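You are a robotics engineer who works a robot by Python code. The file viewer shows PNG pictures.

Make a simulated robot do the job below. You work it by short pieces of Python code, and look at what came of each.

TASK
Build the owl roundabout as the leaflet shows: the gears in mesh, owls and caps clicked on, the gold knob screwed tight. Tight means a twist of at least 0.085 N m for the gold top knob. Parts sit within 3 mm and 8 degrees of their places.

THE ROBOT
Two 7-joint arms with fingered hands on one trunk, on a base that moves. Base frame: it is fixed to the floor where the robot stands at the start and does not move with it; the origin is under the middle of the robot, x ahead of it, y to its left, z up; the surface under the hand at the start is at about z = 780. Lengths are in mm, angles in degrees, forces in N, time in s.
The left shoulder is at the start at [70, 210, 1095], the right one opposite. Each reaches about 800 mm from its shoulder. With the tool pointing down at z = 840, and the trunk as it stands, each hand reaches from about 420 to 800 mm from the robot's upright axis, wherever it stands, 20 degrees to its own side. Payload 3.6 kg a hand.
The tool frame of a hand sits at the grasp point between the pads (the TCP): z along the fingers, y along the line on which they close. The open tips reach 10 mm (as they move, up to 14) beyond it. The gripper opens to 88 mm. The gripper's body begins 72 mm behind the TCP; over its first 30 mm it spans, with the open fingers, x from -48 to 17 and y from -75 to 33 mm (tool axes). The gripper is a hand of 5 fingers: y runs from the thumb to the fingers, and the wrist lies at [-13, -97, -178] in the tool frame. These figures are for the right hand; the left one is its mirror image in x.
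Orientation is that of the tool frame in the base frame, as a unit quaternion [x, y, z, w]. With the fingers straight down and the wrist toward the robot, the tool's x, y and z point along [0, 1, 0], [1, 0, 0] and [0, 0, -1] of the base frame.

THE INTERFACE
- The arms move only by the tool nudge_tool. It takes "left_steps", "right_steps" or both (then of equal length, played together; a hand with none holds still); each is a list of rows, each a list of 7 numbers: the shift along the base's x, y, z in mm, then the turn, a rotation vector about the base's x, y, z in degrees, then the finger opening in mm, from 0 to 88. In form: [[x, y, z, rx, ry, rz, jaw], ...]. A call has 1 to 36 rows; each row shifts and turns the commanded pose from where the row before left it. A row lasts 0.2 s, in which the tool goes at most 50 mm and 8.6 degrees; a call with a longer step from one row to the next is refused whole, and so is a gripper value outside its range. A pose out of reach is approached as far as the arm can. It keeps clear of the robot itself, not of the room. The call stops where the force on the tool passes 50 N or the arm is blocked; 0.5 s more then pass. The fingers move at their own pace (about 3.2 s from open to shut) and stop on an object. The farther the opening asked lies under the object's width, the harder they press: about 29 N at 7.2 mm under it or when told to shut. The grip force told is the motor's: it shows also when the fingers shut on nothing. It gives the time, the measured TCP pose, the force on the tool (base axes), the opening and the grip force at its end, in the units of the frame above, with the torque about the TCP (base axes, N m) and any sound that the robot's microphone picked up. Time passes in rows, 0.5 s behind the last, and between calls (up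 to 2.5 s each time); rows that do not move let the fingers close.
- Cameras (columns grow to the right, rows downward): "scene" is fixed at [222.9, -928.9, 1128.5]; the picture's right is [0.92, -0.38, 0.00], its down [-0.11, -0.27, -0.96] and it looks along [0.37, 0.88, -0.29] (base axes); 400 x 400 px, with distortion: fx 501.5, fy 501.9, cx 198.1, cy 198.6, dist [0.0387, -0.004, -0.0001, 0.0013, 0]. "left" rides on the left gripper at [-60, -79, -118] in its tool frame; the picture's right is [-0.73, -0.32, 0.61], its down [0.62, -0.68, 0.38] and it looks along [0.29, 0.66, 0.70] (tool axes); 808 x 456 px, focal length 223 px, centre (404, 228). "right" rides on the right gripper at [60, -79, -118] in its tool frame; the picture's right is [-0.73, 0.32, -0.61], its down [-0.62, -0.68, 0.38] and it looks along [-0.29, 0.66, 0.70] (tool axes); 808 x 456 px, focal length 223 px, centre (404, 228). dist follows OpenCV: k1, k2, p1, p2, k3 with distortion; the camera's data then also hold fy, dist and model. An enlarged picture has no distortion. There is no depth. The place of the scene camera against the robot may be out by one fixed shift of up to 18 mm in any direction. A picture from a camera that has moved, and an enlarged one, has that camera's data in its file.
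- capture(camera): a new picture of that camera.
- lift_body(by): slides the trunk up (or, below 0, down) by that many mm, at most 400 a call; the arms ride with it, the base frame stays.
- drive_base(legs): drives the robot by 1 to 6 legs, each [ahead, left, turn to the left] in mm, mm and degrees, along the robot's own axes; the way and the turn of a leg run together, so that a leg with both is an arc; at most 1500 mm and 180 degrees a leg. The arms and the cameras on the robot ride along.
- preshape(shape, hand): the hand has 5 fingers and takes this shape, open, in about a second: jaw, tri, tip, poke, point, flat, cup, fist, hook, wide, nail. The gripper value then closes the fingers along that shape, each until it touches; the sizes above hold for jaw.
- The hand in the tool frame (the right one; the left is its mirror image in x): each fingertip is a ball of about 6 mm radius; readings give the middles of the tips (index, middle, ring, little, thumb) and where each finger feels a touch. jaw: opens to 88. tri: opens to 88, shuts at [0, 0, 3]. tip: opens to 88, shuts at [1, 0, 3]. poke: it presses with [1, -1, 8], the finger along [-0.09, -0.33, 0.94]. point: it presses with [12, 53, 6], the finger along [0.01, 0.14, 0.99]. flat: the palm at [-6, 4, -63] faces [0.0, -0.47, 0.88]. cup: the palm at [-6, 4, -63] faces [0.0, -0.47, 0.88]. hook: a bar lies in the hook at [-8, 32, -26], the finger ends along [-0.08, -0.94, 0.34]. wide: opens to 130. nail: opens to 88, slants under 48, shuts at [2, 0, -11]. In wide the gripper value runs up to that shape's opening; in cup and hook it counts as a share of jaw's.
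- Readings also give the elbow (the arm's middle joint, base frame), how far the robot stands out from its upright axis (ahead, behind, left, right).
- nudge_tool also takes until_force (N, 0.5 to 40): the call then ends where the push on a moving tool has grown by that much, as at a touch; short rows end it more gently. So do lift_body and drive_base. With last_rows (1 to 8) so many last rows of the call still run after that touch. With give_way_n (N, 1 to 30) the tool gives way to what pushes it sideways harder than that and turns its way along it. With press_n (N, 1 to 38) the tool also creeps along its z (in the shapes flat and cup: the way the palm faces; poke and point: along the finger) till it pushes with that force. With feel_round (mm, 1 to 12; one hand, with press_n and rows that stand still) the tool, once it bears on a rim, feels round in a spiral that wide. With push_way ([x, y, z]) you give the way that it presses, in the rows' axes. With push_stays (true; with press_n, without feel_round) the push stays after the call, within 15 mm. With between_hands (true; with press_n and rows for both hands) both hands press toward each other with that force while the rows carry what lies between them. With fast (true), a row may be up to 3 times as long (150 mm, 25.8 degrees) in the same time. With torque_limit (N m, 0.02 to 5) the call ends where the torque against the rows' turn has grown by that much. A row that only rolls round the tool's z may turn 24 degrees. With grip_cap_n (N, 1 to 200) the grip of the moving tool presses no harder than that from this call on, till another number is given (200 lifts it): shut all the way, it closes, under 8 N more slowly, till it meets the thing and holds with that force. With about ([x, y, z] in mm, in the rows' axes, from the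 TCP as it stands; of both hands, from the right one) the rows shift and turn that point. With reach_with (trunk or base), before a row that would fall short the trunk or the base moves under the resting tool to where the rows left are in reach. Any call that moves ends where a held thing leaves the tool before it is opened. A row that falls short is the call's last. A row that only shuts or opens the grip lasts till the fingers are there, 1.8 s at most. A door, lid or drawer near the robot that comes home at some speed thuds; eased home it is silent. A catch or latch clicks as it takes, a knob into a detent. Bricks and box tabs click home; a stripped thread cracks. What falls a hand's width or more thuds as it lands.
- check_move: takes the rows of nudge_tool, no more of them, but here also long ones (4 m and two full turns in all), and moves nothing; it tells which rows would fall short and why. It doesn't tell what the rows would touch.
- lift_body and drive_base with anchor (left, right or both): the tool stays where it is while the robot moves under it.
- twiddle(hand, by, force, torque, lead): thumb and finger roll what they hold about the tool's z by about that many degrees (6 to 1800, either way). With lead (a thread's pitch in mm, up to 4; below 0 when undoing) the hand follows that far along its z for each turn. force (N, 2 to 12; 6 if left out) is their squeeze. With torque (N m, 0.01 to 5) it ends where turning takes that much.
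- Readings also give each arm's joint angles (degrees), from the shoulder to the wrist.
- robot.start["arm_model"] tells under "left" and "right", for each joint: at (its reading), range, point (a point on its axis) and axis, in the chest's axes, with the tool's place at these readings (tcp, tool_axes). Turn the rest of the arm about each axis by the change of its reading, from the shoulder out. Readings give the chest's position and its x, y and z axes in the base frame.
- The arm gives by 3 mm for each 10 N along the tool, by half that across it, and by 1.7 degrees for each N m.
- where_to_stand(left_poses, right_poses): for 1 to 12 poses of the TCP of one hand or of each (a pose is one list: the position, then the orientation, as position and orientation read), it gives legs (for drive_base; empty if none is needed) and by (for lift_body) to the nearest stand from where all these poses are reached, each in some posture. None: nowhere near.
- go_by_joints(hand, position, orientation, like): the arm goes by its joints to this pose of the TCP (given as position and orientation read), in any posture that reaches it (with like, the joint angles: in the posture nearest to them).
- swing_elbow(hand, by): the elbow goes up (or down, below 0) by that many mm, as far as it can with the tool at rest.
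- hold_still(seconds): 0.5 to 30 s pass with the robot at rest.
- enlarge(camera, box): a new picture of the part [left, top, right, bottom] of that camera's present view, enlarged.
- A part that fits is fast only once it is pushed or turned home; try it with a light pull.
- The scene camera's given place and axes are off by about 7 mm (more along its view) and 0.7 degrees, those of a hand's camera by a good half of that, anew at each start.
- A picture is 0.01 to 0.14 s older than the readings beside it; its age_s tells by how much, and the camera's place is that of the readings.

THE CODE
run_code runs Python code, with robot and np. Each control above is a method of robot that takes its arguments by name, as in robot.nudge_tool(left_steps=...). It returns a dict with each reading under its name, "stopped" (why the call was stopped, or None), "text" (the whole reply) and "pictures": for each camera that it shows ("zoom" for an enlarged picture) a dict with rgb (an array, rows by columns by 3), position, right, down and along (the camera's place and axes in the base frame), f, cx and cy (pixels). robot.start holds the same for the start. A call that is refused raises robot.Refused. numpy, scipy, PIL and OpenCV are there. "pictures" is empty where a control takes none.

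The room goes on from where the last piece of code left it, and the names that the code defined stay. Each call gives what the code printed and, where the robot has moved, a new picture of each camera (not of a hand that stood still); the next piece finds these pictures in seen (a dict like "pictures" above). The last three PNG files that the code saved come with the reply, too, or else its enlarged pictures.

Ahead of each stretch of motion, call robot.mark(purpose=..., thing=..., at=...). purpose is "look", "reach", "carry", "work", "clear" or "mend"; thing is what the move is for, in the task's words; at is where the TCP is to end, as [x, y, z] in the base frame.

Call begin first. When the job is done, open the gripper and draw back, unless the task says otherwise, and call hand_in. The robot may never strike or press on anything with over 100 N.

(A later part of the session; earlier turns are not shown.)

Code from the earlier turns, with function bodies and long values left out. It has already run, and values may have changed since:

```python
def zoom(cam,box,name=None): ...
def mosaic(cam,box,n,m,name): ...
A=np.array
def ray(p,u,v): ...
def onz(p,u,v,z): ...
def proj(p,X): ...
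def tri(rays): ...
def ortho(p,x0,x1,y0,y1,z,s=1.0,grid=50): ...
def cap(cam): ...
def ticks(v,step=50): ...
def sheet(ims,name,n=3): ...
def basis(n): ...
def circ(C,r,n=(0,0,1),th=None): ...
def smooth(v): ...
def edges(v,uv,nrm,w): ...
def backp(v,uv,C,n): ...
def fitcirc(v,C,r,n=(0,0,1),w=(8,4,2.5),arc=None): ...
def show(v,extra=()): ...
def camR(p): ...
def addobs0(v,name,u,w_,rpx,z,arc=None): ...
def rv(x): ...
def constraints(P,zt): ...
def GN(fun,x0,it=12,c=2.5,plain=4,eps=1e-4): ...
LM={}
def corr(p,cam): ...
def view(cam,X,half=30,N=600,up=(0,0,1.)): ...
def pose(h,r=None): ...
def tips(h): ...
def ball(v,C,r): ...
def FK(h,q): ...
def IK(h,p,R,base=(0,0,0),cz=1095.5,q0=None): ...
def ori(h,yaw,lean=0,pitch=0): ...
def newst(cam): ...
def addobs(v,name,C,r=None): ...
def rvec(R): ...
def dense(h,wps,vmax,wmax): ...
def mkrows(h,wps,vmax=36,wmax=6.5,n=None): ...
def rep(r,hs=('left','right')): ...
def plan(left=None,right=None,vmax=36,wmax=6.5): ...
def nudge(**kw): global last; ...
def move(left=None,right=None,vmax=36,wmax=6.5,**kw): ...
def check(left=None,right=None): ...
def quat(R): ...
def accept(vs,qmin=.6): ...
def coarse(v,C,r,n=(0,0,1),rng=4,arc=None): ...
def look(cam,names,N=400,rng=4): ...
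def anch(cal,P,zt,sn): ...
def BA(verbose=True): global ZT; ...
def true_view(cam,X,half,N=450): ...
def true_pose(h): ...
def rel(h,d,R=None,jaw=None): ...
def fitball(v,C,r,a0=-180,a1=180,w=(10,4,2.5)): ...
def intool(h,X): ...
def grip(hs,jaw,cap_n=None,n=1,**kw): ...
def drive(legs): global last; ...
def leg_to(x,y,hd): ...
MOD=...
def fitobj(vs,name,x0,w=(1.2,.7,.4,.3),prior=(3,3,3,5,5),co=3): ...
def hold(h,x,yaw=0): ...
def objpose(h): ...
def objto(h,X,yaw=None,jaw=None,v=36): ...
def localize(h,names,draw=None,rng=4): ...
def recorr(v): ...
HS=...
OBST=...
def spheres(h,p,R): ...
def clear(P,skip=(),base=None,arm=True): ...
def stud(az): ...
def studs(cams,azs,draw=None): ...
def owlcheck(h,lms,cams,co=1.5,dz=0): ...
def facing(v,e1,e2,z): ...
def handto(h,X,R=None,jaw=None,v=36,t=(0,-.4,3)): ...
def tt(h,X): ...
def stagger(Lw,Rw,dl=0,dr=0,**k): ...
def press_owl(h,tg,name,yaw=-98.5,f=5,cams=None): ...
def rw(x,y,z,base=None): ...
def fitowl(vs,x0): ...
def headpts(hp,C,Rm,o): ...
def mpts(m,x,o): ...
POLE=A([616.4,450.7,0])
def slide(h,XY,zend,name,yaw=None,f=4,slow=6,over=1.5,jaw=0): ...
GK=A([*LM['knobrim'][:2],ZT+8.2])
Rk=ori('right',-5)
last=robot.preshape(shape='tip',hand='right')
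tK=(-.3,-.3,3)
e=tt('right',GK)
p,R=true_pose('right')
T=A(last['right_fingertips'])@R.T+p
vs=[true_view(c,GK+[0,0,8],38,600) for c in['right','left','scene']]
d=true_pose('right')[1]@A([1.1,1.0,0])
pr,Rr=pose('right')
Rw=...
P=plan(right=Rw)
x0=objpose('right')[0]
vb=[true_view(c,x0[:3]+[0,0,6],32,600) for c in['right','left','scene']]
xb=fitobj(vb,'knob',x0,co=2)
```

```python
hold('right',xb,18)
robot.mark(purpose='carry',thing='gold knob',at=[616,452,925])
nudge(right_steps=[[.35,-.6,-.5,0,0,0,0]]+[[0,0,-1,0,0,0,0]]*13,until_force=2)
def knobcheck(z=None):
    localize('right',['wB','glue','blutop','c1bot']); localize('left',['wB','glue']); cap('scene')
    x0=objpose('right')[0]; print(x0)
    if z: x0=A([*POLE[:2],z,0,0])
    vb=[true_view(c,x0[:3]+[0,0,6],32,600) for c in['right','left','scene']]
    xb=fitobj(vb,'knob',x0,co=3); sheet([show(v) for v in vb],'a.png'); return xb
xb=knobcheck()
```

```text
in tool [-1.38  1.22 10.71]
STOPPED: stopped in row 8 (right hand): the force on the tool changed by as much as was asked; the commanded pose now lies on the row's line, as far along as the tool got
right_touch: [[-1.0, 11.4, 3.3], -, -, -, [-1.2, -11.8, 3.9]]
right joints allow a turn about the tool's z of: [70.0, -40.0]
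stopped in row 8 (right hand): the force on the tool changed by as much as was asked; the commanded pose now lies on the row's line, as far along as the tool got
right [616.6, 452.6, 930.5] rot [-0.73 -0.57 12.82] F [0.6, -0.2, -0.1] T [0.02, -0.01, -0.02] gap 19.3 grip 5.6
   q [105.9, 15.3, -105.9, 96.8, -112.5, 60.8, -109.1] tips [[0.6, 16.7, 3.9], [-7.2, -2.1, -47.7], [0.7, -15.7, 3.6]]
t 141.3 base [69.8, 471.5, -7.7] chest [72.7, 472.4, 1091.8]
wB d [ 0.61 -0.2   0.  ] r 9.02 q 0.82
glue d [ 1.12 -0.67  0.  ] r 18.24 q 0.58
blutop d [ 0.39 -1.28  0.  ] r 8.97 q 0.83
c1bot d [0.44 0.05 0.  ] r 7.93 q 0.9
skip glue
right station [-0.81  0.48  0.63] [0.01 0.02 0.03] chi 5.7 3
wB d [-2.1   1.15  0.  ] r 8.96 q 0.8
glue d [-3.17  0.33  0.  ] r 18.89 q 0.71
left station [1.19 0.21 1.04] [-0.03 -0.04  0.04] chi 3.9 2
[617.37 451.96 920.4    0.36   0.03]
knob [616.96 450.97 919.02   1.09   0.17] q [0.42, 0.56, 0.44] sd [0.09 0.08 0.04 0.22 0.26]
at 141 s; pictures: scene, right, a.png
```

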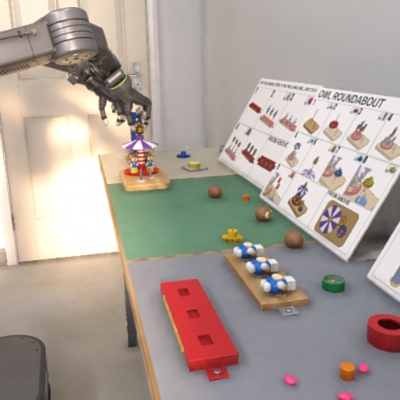

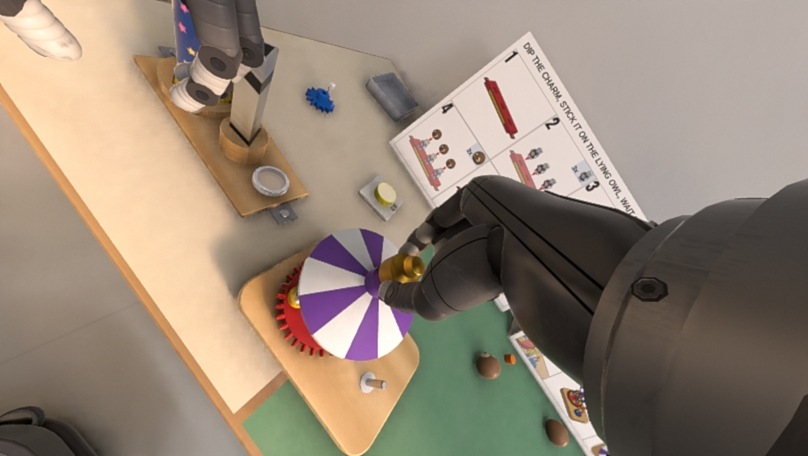

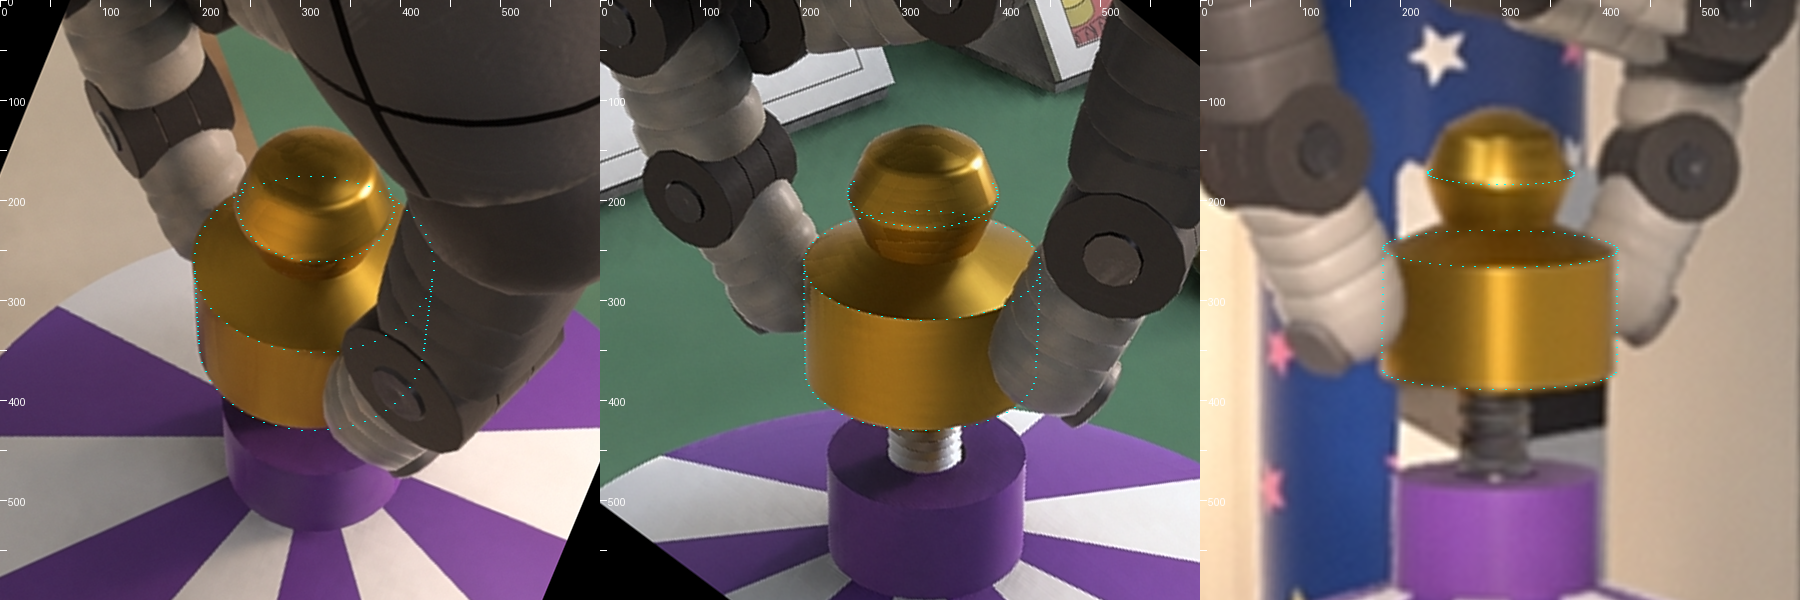

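```python
hold('right',xb,18)
robot.mark(purpose='work',thing='gold knob',at=[616,452,922])
nudge(right_steps=[[-.3,-.15,0,0,0,0,0]]*2+[[0,0,0,0,0,0,0]]*4,press_n=2)
xb=knobcheck()
```

```text
in tool [-2.23  0.58 12.11]
left_mean force: [0.1, 0.08, -0.19]
right_mean force: [-0.39, -0.6, -0.02]
right_touch: [[-0.9, 12.3, 2.7], -, -, -, [-1.0, -12.5, 2.5]]
right joints allow a turn about the tool's z of: [70.0, -40.0]
right [616.4, 453.8, 926.6] rot [-0.73 -0.57 12.82] F [-1.6, -0.6, 0.0] T [0.01, 0.0, -0.02] gap 20.0 grip 4.3
   q [105.5, 15.1, -106.2, 96.8, -113.0, 60.6, -108.7] tips [[0.6, 16.7, 3.9], [-7.2, -2.1, -47.7], [0.6, -15.1, 1.5]]
t 142.8 base [69.8, 471.5, -7.7] chest [72.6, 472.3, 1091.8]
wB d [ 0.36 -1.14  0.  ] r 9.06 q 0.82
glue d [ 2.12 -0.23  0.  ] r 18.42 q 0.55
blutop d [1.08 0.54 0.  ] r 9.05 q 0.82
c1bot d [ 2.32 -2.27  0.  ] r 7.92 q 0.88
skip glue
right station [ 0.1   0.42 -0.87] [ 0.05  0.04 -0.08] chi 7.4 3
wB d [-2.17  1.18  0.  ] r 8.95 q 0.82
glue d [-3.27  1.39  0.  ] r 18.32 q 0.33
skip glue
left station [1.24 0.17 0.98] [-0.04 -0.03  0.05] chi 4.0 1
[617.55 452.01 913.56   1.14   0.18]
knob [616.72 450.65 915.6   -0.32   0.99] q [0.53, 0.59, 0.45] sd [0.08 0.07 0.04 0.21 0.24]
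at 143 s; pictures: scene, right, a.png
```

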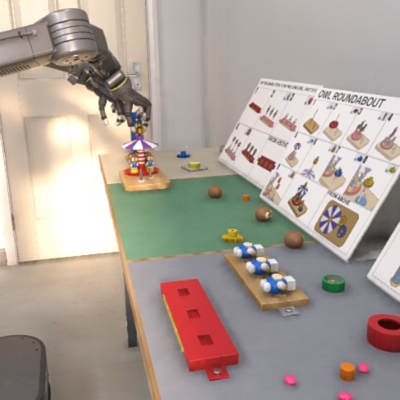

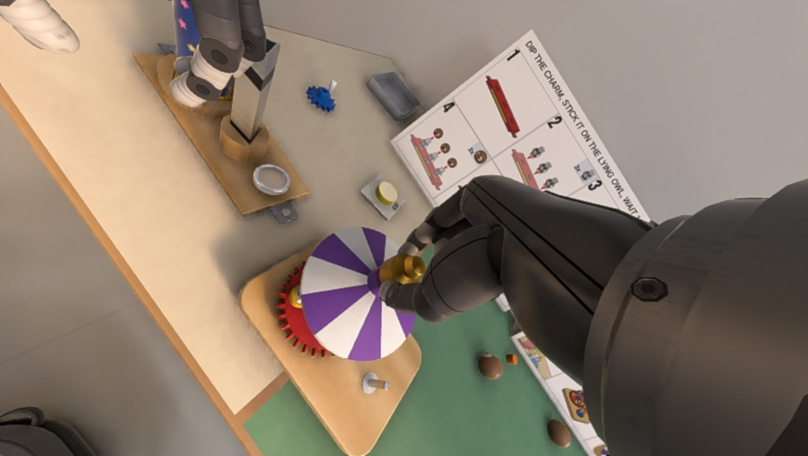

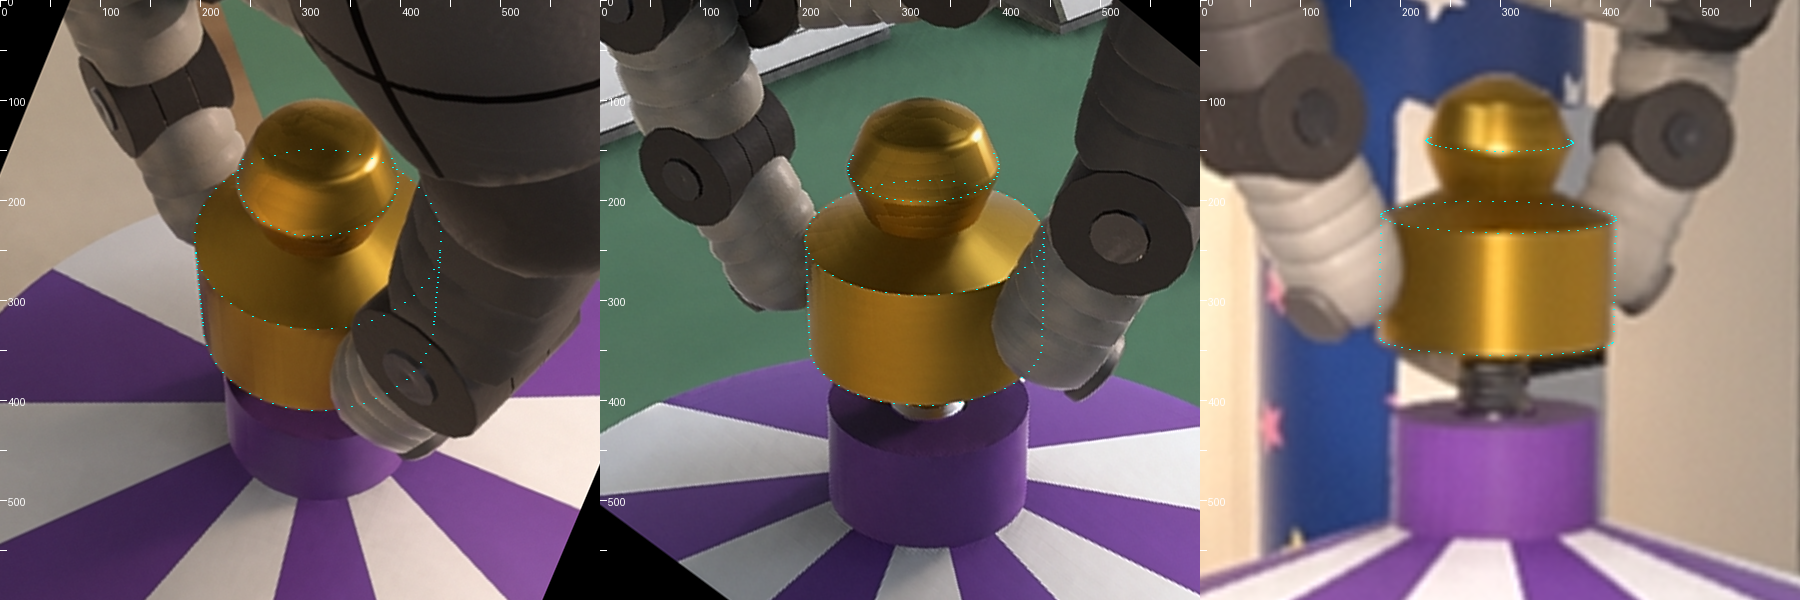

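```python
hold('right',xb,18)
nudge(right_steps=[[-.2,-.3,-.8,0,0,0,0]]+[[0,0,-1,0,0,0,0]]*8,until_force=3)
xb=knobcheck()
```

```text
in tool [-3.41 -0.51 10.07]
STOPPED: stopped in row 5 (right hand): the force on the tool changed by as much as was asked; the commanded pose now lies on the row's line, as far along as the tool got
right_touch: [[-1.0, 11.3, 3.0], -, -, -, [-0.8, -12.1, 3.2]]
right joints allow a turn about the tool's z of: [70.0, -40.0]
stopped in row 5 (right hand): the force on the tool changed by as much as was asked; the commanded pose now lies on the row's line, as far along as the tool got
right [616.8, 452.1, 924.9] rot [-0.73 -0.57 12.82] F [-1.4, 1.9, 1.1] T [-0.01, -0.01, 0.04] gap 18.8 grip 6.9
   q [105.4, 15.2, -106.3, 96.8, -113.2, 60.4, -108.7] tips [[-0.2, 14.9, 2.7], [-7.2, -2.1, -47.7], [1.1, -16.3, 3.1]]
t 144.2 base [69.8, 471.5, -7.7] chest [72.5, 472.7, 1091.7]
wB d [0.14 0.45 0.  ] r 9.04 q 0.83
glue d [1.24 1.34 0.  ] r 18.32 q 0.6
blutop d [0.51 1.73 0.  ] r 9.02 q 0.84
c1bot d [0.95 1.1  0.  ] r 7.87 q 0.88
skip glue
right station [ 0.2  -0.26 -0.3 ] [-0.06  0.03 -0.12] chi 7.5 3
wB d [-2.12  1.13  0.  ] r 8.95 q 0.82
glue d [-3.13  1.37  0.  ] r 18.31 q 0.33
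skip glue
left station [1.22 0.18 0.95] [-0.04 -0.03  0.05] chi 3.8 1
[617.2  447.97 914.57  -0.43   0.98]
knob [616.38 450.75 914.22   0.42   0.23] q [0.41, 0.58, 0.46] sd [0.08 0.07 0.04 0.21 0.25]
at 144 s; pictures: scene, a.png
```

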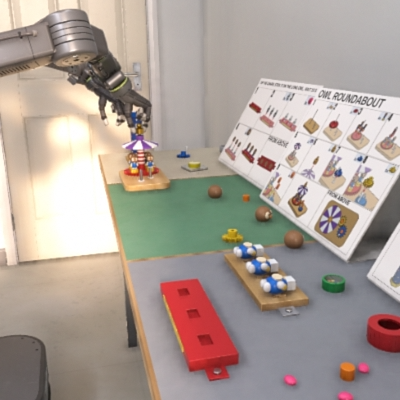

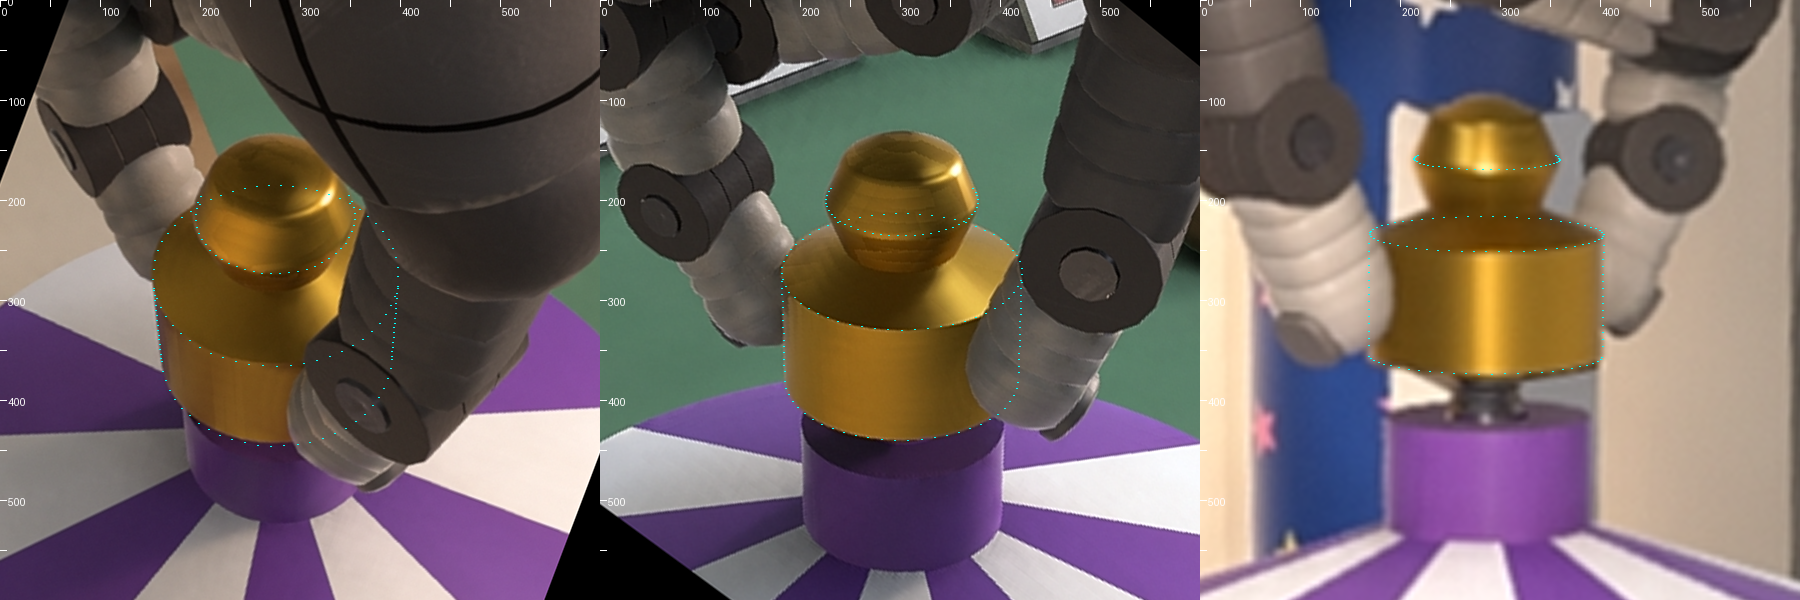

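```python
hold('right',xb,18)
robot.mark(purpose='work',thing='gold knob',at=[616.5,452,922])
last=robot.twiddle(hand='right',by=360,lead=2,torque=0.05); rep(last,['right'])
xb=knobcheck(913)
```

```text
in tool [-0.51 -0.71 10.38]
fingers rolled: 359.0
strokes: 9
right [616.6, 451.7, 922.4] rot [-0.73 -0.57 12.82] F [-0.1, 0.5, -0.5] T [-0.02, -0.03, 0.01] gap 27.6 grip 0.1
   q [105.2, 15.3, -106.4, 96.9, -113.6, 60.3, -108.4] tips [[3.3, 20.3, 2.4], [-6.6, -3.0, -42.1], [-3.2, -20.0, 2.7]]
t 162.8 base [69.8, 471.5, -7.7] chest [72.8, 472.4, 1091.8]
wB d [0.92 0.39 0.  ] r 9.0 q 0.8
glue d [0.66 0.42 0.  ] r 18.96 q 0.9
blutop d [0.61 0.36 0.  ] r 9.01 q 0.89
c1bot d [1.35 1.14 0.  ] r 7.85 q 0.93
right station [-0.79  0.01  0.39] [-0.02  0.04 -0.08] chi 7.9 4
wB d [-2.1   1.29  0.  ] r 8.96 q 0.82
glue d [-3.21  1.47  0.  ] r 18.27 q 0.29
skip glue
left station [1.18 0.08 0.96] [-0.04 -0.03  0.05] chi 3.7 1
[615.21 450.76 912.37   0.45   0.23]
knob [616.62 450.53 912.53   0.01  -0.23] q [0.67, 0.71, 0.44] sd [0.07 0.06 0.04 0.2  0.22]
at 163 s; pictures: scene, right, a.png
```

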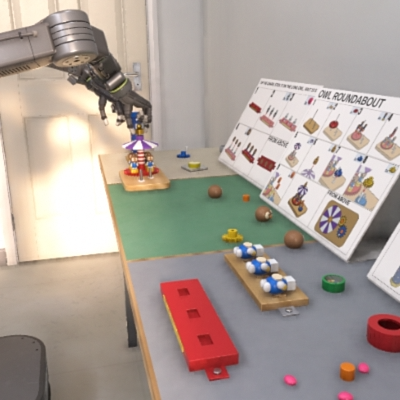

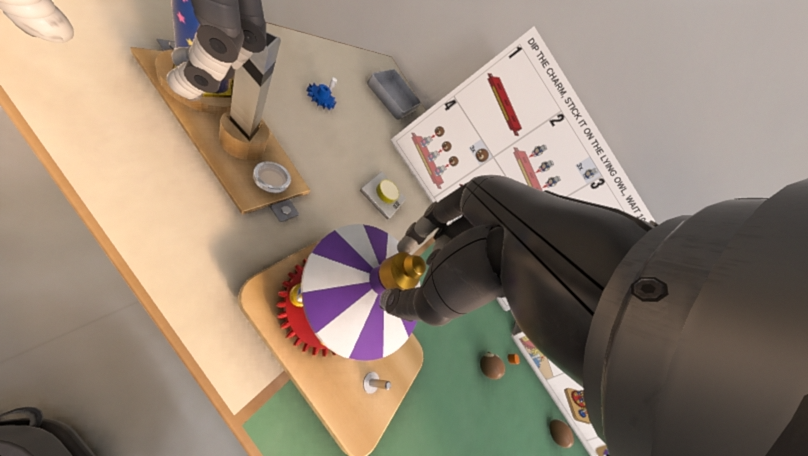

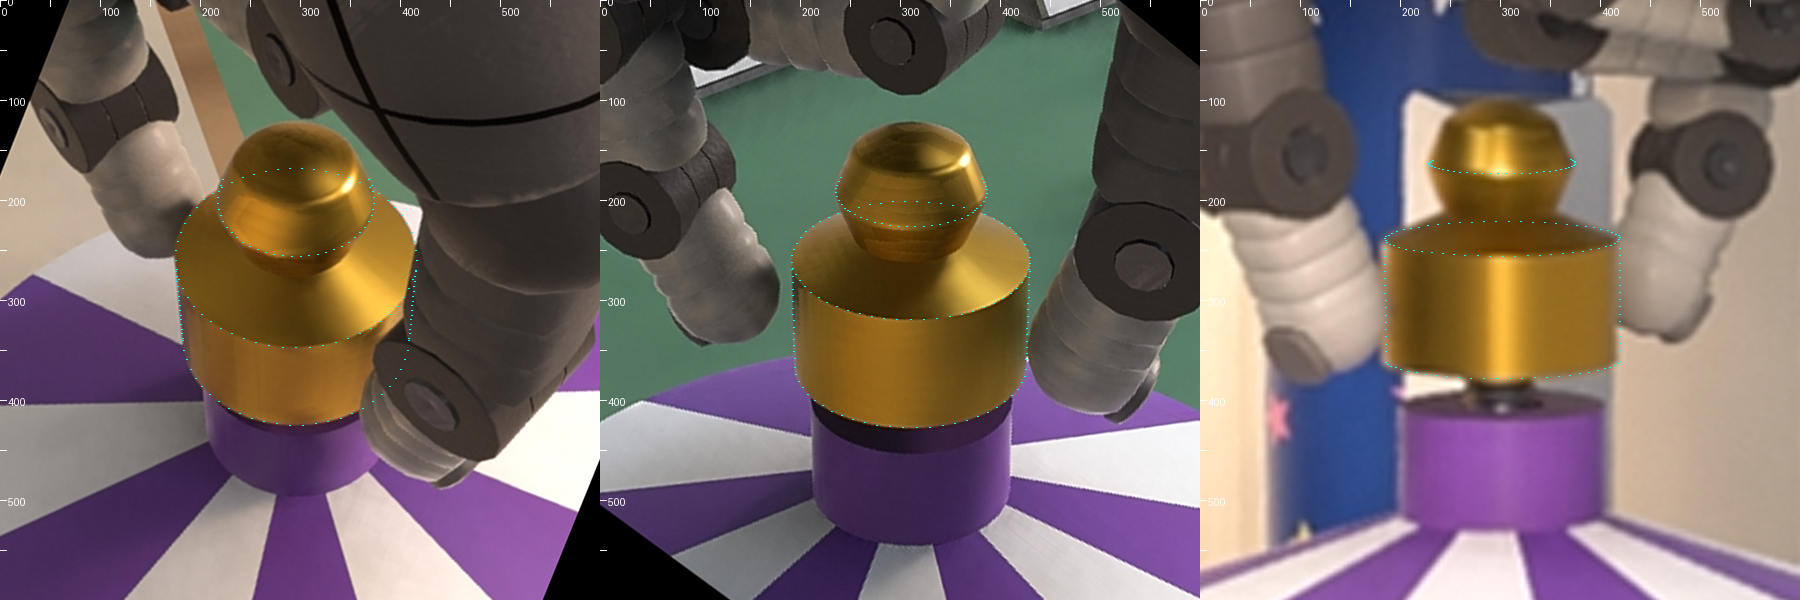

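```python
hold('right',xb,18)
robot.mark(purpose='work',thing='gold knob',at=[616.5,452,919])
last=robot.twiddle(hand='right',by=1000,lead=1.6,torque=0.05); rep(last,['right'])
xb=knobcheck(909.5)
```

```text
in tool [-1.05  0.62 10.24]
STOPPED: the twist at the wrist rose to the torque asked for
left_mean force: [0.01, -0.14, 0.16]
right_mean force: [-0.97, 0.11, 0.01]
fingers rolled: 734.0
strokes: 17
stopped: the twist at the wrist rose to the torque asked for
right [616.6, 452.4, 918.8] rot [-0.73 -0.57 12.82] F [0.1, 0.4, -0.4] T [0.0, 0.02, -0.01] gap 24.5 grip 0.0
   q [104.9, 15.2, -106.6, 96.9, -114.0, 60.2, -108.2] tips [[0.2, 19.8, 4.4], [-6.7, -1.9, -43.2], [0.3, -21.2, 2.8]]
t 199.1 base [69.8, 471.5, -7.7] chest [72.8, 472.4, 1091.8]
wB d [-0.99  1.01  0.  ] r 9.0 q 0.82
glue d [-1.48  0.99  0.  ] r 18.9 q 0.89
blutop d [-1.31  0.6   0.  ] r 8.97 q 0.86
c1bot d [-1.35  2.88  0.  ] r 7.89 q 0.92
right station [ 0.64 -0.32  0.51] [-0.08 -0.03 -0.06] chi 8.0 4
wB d [-2.31  1.11  0.  ] r 8.96 q 0.83
glue d [-3.24  1.54  0.  ] r 18.28 q 0.35
skip glue
left station [1.35 0.26 1.03] [-0.04 -0.03  0.05] chi 4.5 1
[618.2  450.8  909.19  -0.05  -0.29]
knob [617.63 450.2  909.18  -0.1   -0.6 ] q [0.58, 0.72, 0.48] sd [0.07 0.07 0.04 0.21 0.22]
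at 199 s; pictures: scene, right, a.png
```

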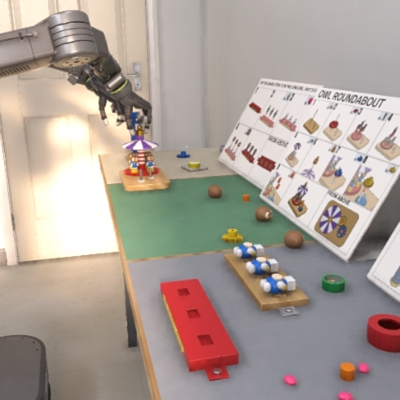

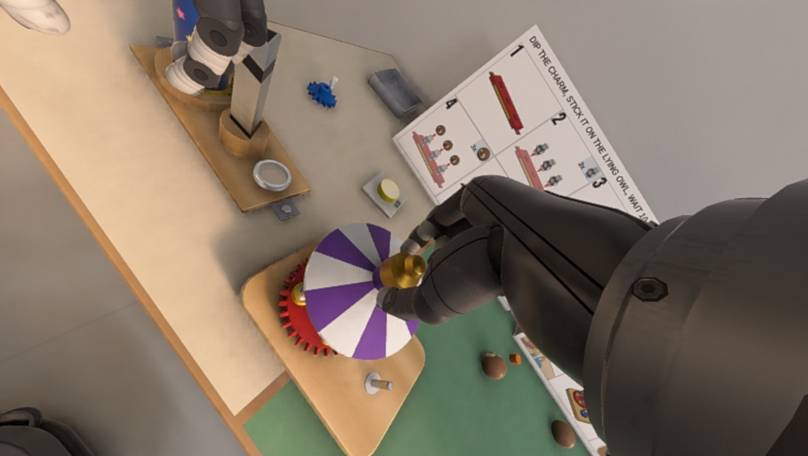

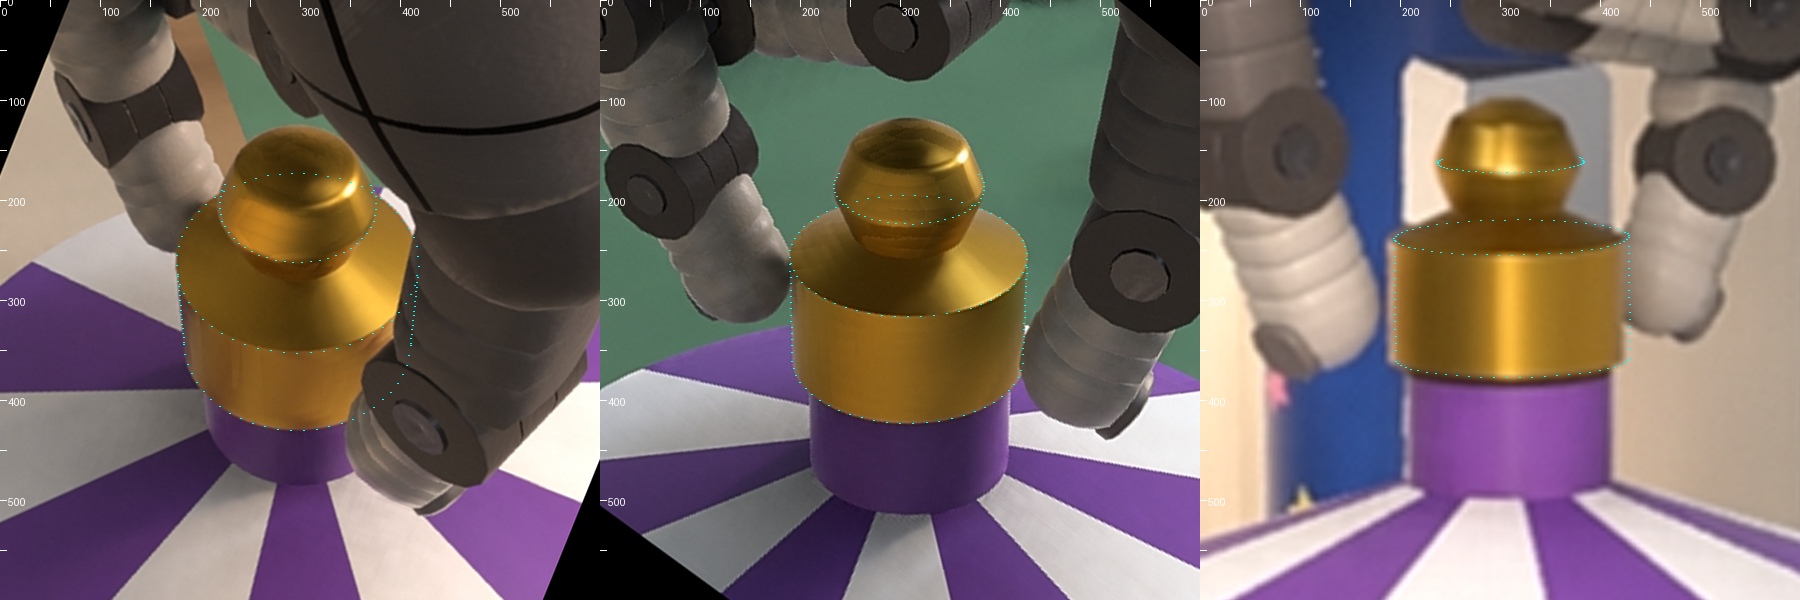

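```python
vs=look('scene',['wA','wB'])
for v in vs:
    n,C,rr,q,r=v['fit']; print(n,'lateral',(C-LM[n])@v['right'])
z=corr(zoom('right',[150,200,560,431]),'right')
ortho(z,540,720,380,560,798.2,4,grid=20).save('a.png')
z=corr(zoom('left',[400,60,720,240]),'left')
ortho(z,540,720,300,560,798.2,4,grid=20).save('b.png')
```

```text
wA d [-0.34 -0.59  0.  ] r 9.05 q 0.57
wB d [-0.5  -0.48  0.  ] r 9.01 q 0.68
wA lateral -0.15213914605399229
wB lateral -0.35344102188298454
at 199 s; pictures: a.png, b.png
```

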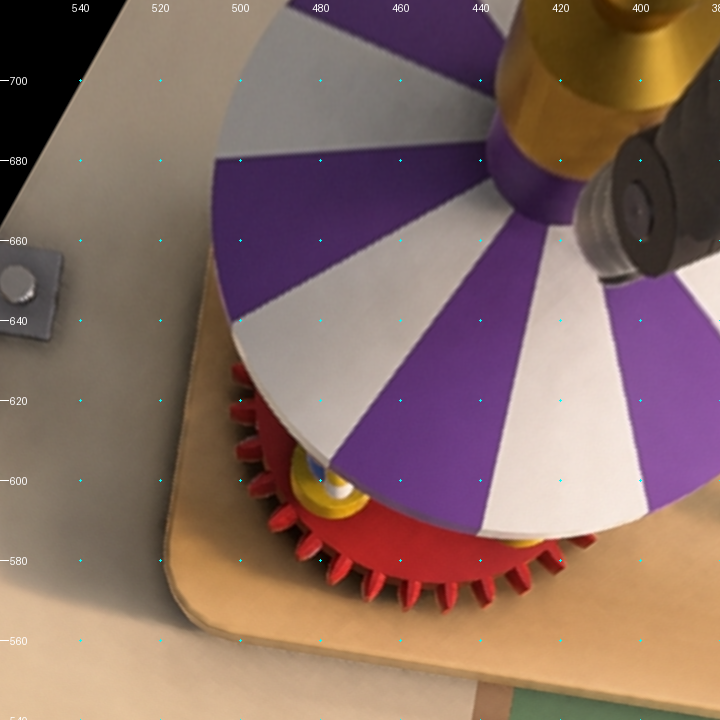

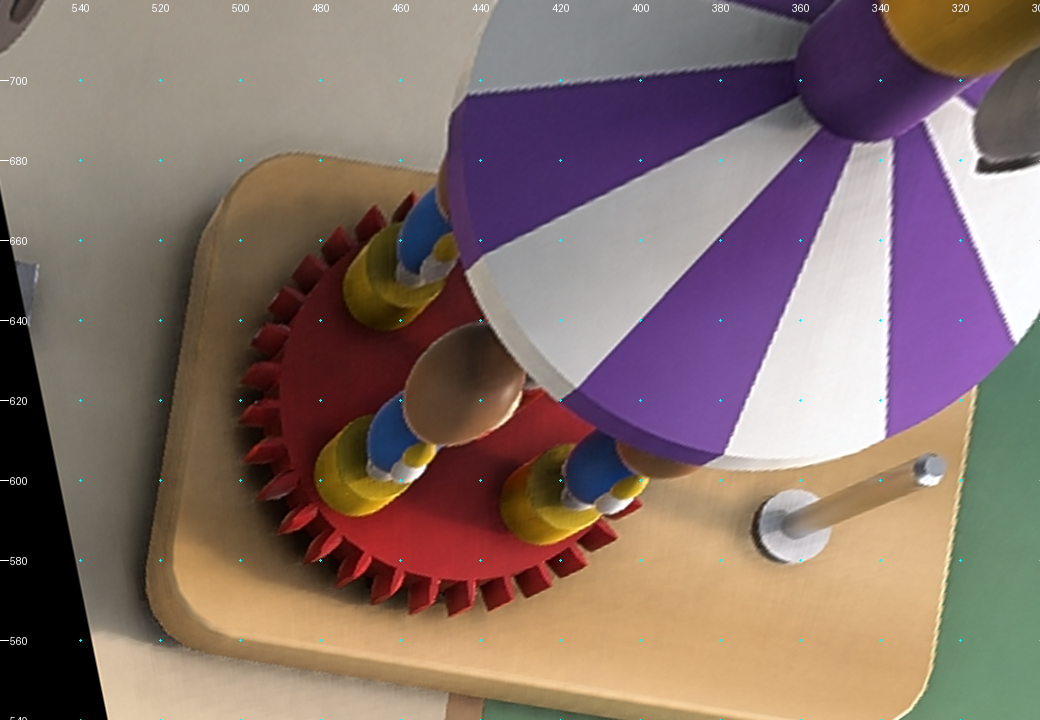

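```python
def hs(h,p,R,op):
    s=HS.copy(); k=(36-op)/2
    s[0:2,1]-=k; s[2,1]+=k; s[3:5,1]-=k*.6; s[6,1]+=k*.75; s[7,1]+=k*.25; s[5,1]-=k*.2
    s=np.vstack([s,[[7,32-k,-9,7],[-7,35-k,-7,7],[0,-32+k,-12,8]]])
    s[:,0]*=1 if h=='right' else -1
    return np.c_[s[:,:3]@R.T+p,s[:,3]]
for n in['canopy','cone','chub']: OBST.pop(n,None)
SLAB={'canopy':(52,878,882),'cone':(32,878,889),'chub':(13,878,938)}
def dists(s,skip=()):
    out={}
    for n,(x,y,z,r0) in OBST.items():
        if n not in skip: out[n]=(np.hypot(np.maximum(np.hypot(s[:,0]-x,s[:,1]-y)-r0,0),np.maximum(s[:,2]-z,0))-s[:,3]).min()
    for n,(r0,z0,z1) in SLAB.items():
        out[n]=(np.hypot(np.maximum(np.hypot(s[:,0]-POLE[0],s[:,1]-POLE[1])-r0,0),np.maximum(np.maximum(s[:,2]-z1,z0-s[:,2]),0))-s[:,3]).min()
    return out
sr=spheres('right',*pose('right')); res=[]
for yaw in(-55,-40,-25,-10):
  for lean in(0,10,20):
    for pit in(0,10,20,30):
        R=ori('left',yaw,lean,pit); s=hs('left',np.zeros(3),R,2); i=np.argmin(s[:3,2]-s[:3,3]); p=A([575,504,798.2])-s[i,:3]+[0,0,6.3]
        s=hs('left',p,R,2); d=dists(s); dh=(np.linalg.norm(s[:,None,:3]-sr[None,:,:3],axis=-1)-s[:,None,3]-sr[None,:,3]).min()
        n=min(d,key=d.get); res.append((round(min(d[n],dh-15),1),yaw,lean,pit,int(i),n,round(dh),p.round(1)))
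for r in sorted(res,key=lambda r:-r[0])[:10]: print(r,IK('left',r[-1],ori('left',*r[1:4]),last['robot x, y, heading']))
```

```text
(np.float64(2.7), -10, 20, 0, 1, 'gear', 41, array([567.1, 499.7, 809.7])) (array([  85.,   50., -108.,  120.,   36.,  -49.,   98.]), 0.0)
(np.float64(2.4), -25, 20, 0, 1, 'owlC', 48, array([566.3, 501.9, 809.7])) (array([  83.,   53., -104.,  116.,   51.,  -38.,   70.]), 0.0)
(np.float64(1.6), -10, 20, 30, 2, 'gear', 72, array([579.9, 505.3, 810.2])) (array([ 40.,  50., -74., 126., -15., -63., 102.]), 0.0)
(np.float64(0.9), -25, 20, 30, 2, 'gear', 70, array([580. , 504. , 810.2])) (array([ 58.,  57., -92., 123., -14., -43., 109.]), 0.0)
(np.float64(0.8), -40, 20, 30, 2, 'gear', 68, array([579.8, 502.7, 810.2])) (array([ 66.,  60., -98., 117., -16., -21., 110.]), 0.0)
(np.float64(0.2), -10, 10, 30, 2, 'gear', 63, array([579.7, 504.3, 810.5])) (array([ 34.,  45., -66., 126., -14., -69.,  85.]), 0.0)
(np.float64(0.0), -55, 0, 30, 2, 'gear', 56, array([577.6, 500.3, 810.6])) (array([  76.,   58., -109.,  116.,  -18.,  -15.,   94.]), 0.0)
(np.float64(-0.0), -40, 10, 30, 2, 'gear', 61, array([579.2, 501.9, 810.5])) (array([  71.,   58., -104.,  120.,  -15.,  -29.,  102.]), 0.0)
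(np.float64(-0.1), -40, 20, 0, 1, 'canopy', 51, array([566.1, 504.2, 809.7])) (array([ 71.,  53., -88., 110.,  74., -40.,  32.]), 0.0)
(np.float64(-0.3), -25, 10, 30, 2, 'gear', 62, array([579.6, 503. , 810.5])) (array([  75.,   53., -111.,  125.,  -14.,  -53.,  110.]), 0.0)
at 199 s; pictures: none, as the robot has not moved
```

```python
res=[]
for yaw in range(-40,6,5):
  for lean in(15,20,25,30,35):
    for pit in(-5,0,5,10):
        R=ori('left',yaw,lean,pit); s=hs('left',np.zeros(3),R,1); i=np.argmin(s[:3,2])
        for a in(90,110,127,145):
            c=A([581,498,798.2])+rv([0,0,a])@[11,0,0]; p=c-s[i,:3]+[0,0,6.3]
            s2=hs('left',p,R,1); d=dists(s2); dh=(np.linalg.norm(s2[:,None,:3]-sr[None,:,:3],axis=-1)-s2[:,None,3]-sr[None,:,3]).min()
            n=min(d,key=d.get); res.append((round(min(d[n],dh-15),1),yaw,lean,pit,a,int(i),n,round(dh),round(d['canopy']),round(d['owlC']),p.round(1)))
for r in sorted(res,key=lambda r:-r[0])[:14]: print(r,IK('left',r[-1],ori('left',*r[1:4]),last['robot x, y, heading']))
```

```text
(np.float64(9.9), -30, 35, 10, 127, 1, 'gear', 76, 21, 13, array([566. , 506.2, 810. ])) (array([  84.,   58., -113.,  114.,   35.,  -13.,   88.]), 0.0)
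(np.float64(9.7), -30, 30, 10, 127, 1, 'gear', 73, 17, 11, array([565.8, 505.8, 809.6])) (array([  89.,   56., -118.,  116.,   26.,  -17.,   96.]), 0.0)
(np.float64(9.5), -30, 35, 10, 110, 1, 'gear', 76, 21, 13, array([568.9, 507.7, 810. ])) (array([  75.,   59., -103.,  113.,   48.,  -16.,   71.]), 0.0)
(np.float64(9.4), -30, 25, 10, 127, 1, 'gear', 69, 14, 10, array([565.6, 505.4, 809.1])) (array([  75.,   58., -101.,  118.,   37.,  -27.,   76.]), 0.0)
(np.float64(9.4), -25, 35, 5, 127, 1, 'gear', 67, 20, 12, array([566.4, 505.7, 810.5])) (array([  83.,   57., -111.,  114.,   46.,  -18.,   81.]), 0.0)
(np.float64(9.4), -25, 35, 10, 127, 1, 'gear', 76, 22, 14, array([566.1, 505.5, 810. ])) (array([  82.,   58., -112.,  117.,   21.,  -19.,  104.]), 0.0)
(np.float64(9.4), -25, 35, 10, 145, 1, 'gear', 76, 21, 13, array([563.7, 503. , 810. ])) (array([  81.,   58., -111.,  117.,   21.,  -19.,  103.]), 0.0)
(np.float64(9.2), -30, 20, 10, 127, 1, 'owlC', 64, 11, 9, array([565.4, 505.1, 808.6])) (array([  90.,   54., -118.,  119.,   26.,  -29.,   91.]), 0.0)
(np.float64(9.1), -35, 35, 10, 110, 1, 'gear', 74, 20, 12, array([568.9, 508.5, 810. ])) (array([  78.,   58., -106.,  110.,   73.,  -12.,   45.]), 0.0)
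(np.float64(9.0), -35, 30, 10, 110, 1, 'gear', 72, 16, 11, array([568.6, 508.1, 809.6])) (array([  88.,   56., -118.,  112.,   47.,  -12.,   72.]), 0.0)
(np.float64(9.0), -35, 35, 10, 127, 1, 'gear', 75, 19, 12, array([566. , 506.9, 810. ])) (array([  84.,   57., -114.,  111.,   66.,   -9.,   55.]), 0.0)
(np.float64(9.0), -30, 30, 10, 110, 1, 'gear', 73, 18, 12, array([568.7, 507.3, 809.6])) (array([  88.,   56., -118.,  115.,   28.,  -17.,   94.]), 0.0)
(np.float64(8.9), -35, 30, 10, 127, 1, 'gear', 71, 16, 11, array([565.8, 506.5, 809.6])) (array([  89.,   56., -118.,  113.,   44.,  -12.,   76.]), 0.0)
(np.float64(8.9), -30, 35, 10, 145, 1, 'gear', 75, 20, 12, array([563.7, 503.7, 810. ])) (array([  80.,   58., -109.,  114.,   39.,  -15.,   83.]), 0.0)
at 199 s; pictures: none, as the robot has not moved
```

```python
Rh=ori('left',-26,26,10); s=hs('left',np.zeros(3),Rh,1); ph=A([574.6,506.5,798.2])-s[1,:3]+[0,0,6.3]
Lw=[handto('left',ph+[-10,22,42],Rh,jaw=2,t=(0,0,0)),handto('left',ph+[0,0,5],Rh,t=(0,0,0),v=14)]
P=plan(left=Lw); clear(P); print(robot.check_move(**P)['text'])
robot.mark(purpose='reach',thing='base board (hold it down)',at=ph.round(1).tolist())
nudge(**P)
localize('left',['wB','wA','glue','c1bot']); cap('scene'); cap('right')
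p,R=true_pose('left'); print((A(last['left_fingertips'])@R.T+p)[[0,1,4]])
sheet([view(c,ph,45) for c in['left','right','scene']],'a.png')
```

```text
{('left', 'owlC'): (1, 9, 0), ('left', 'gear'): (0, 9, 1)} hands 54 3 rows 10
every row is in reach
left fingertips at the last pose, as now bent (base frame): [[579.0, 490.0, 817.0], [585.0, 503.0, 810.0], [569.0, 545.0, 845.0], [573.0, 556.0, 846.0], [546.0, 510.0, 807.0]]
left joints allow a turn about the tool's z of: [220.0, -70.0]
left [564.3, 504.7, 813.0] rot [-27.68  -3.62 -23.39] F [-0.5, -0.9, 1.0] T [0.01, -0.01, 0.02] gap 1.9 grip 0.1
   q [81.5, 57.4, -108.1, 120.2, 27.8, -29.2, 90.9] tips [[-6.9, 6.7, 3.8], [8.1, 7.1, 2.5], [0.3, -7.8, 2.6]]
t 201.8 base [69.8, 471.5, -7.7] chest [72.8, 472.2, 1092.3]
wB d [ 0.02 -1.75  0.  ] r 9.0 q 0.82
wA d [ 0.1  -2.11  0.  ] r 8.94 q 0.48
glue d [6.71 1.57 0.  ] r 18.98 q 0.29
c1bot d [ 4.28 -4.17  0.  ] r 16.33 q 0.15
skip wA
skip glue
skip c1bot
left station [ 0.35  0.96 -0.4 ] [0.03 0.   0.02] chi 2.0 1
[[567.94 495.96 813.28]
 [574.29 508.52 807.92]
 [557.53 507.63 808.95]]
at 202 s; pictures: scene, left, a.png
```

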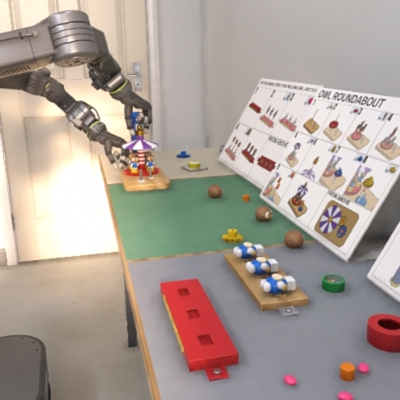

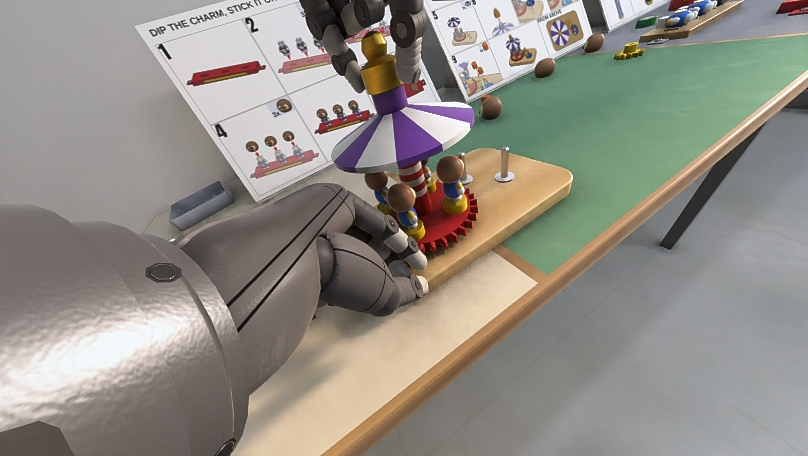

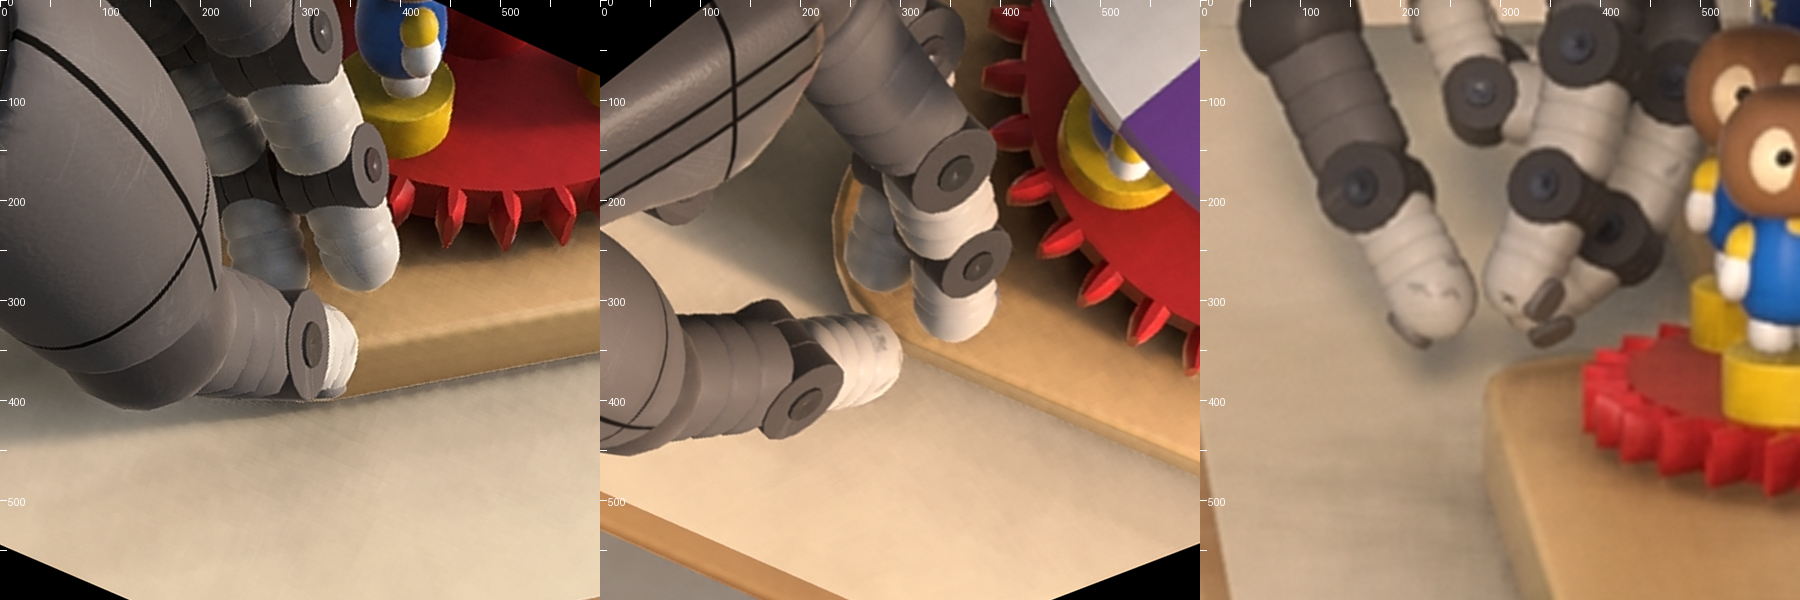

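```python
robot.mark(purpose='work',thing='base board (hold it down)',at=ph.round(1).tolist())
nudge(left_steps=[[.5,-2,-1,0,0,0,2]]+[[0,0,0,0,0,0,2]]*5,press_n=8,push_way=[0,0,-1],push_stays=True)
cap('left'); cap('scene'); b0=view('scene',[600,420,850],110); k0=view('left',POLE+[0,0,915],30)
if last['left_force'][2]>4:
    robot.mark(purpose='work',thing='gold knob',at=[616.5,452,919])
    last=robot.twiddle(hand='right',by=120,force=12,torque=0.125); rep(last)
cap('left'); cap('scene')
sheet([b0,k0,view('scene',[600,420,850],110),view('left',POLE+[0,0,915],30)],'a.png',2)
```

```text
left_mean force: [1.01, 0.54, 7.69]
left_touch: [-, [9.9, 4.2, 10.2], -, -, -]
right_mean force: [-0.16, -0.17, 0.13]
left joints allow a turn about the tool's z of: [200.0, -80.0]
left [565.8, 503.9, 810.1] rot [-27.44  -4.04 -23.4 ] F [1.2, 2.1, 9.3] T [0.04, -0.11, 0.0] gap 1.3 grip 0.1
   q [80.5, 56.9, -107.5, 119.6, 26.9, -29.2, 91.1] tips [[-6.9, 6.7, 3.8], [7.0, 5.9, 3.5], [0.3, -7.8, 2.6]]
t 203.6 base [69.8, 471.5, -7.7] chest [72.6, 471.6, 1092.7]
STOPPED: it turns too hard, or the strokes slip, at about 0.02 N m
left_touch: [-, [10.5, 5.0, 10.5], -, -, -]
fingers rolled: 84.0
strokes: 4
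stopped: it turns too hard, or the strokes slip, at about 0.02 N m
left [564.7, 504.2, 793.4] rot [-27.52  -3.79 -23.4 ] F [0.2, 0.0, 5.0] T [0.0, -0.04, 0.01] gap 1.9 grip 0.0
   q [76.9, 56.3, -106.3, 118.0, 23.9, -28.5, 92.1] tips [[-6.9, 6.7, 3.8], [6.9, 6.5, 3.0], [-0.2, -8.1, 2.2]]
right [616.7, 452.8, 919.2] rot [-1.4  -0.74 33.02] F [-1.0, 0.6, -0.6] T [0.0, 0.0, 0.01] gap 39.7 grip 0.1
   q [103.4, 18.8, -105.5, 95.2, -105.4, 49.3, -135.1] tips [[-0.3, 24.4, 3.1], [-6.6, -3.3, -40.3], [-0.4, -27.3, 2.2]]
t 262.9 base [69.8, 471.5, -7.7] chest [72.5, 471.7, 1092.3]
at 263 s; pictures: scene, right, left, a.png
```

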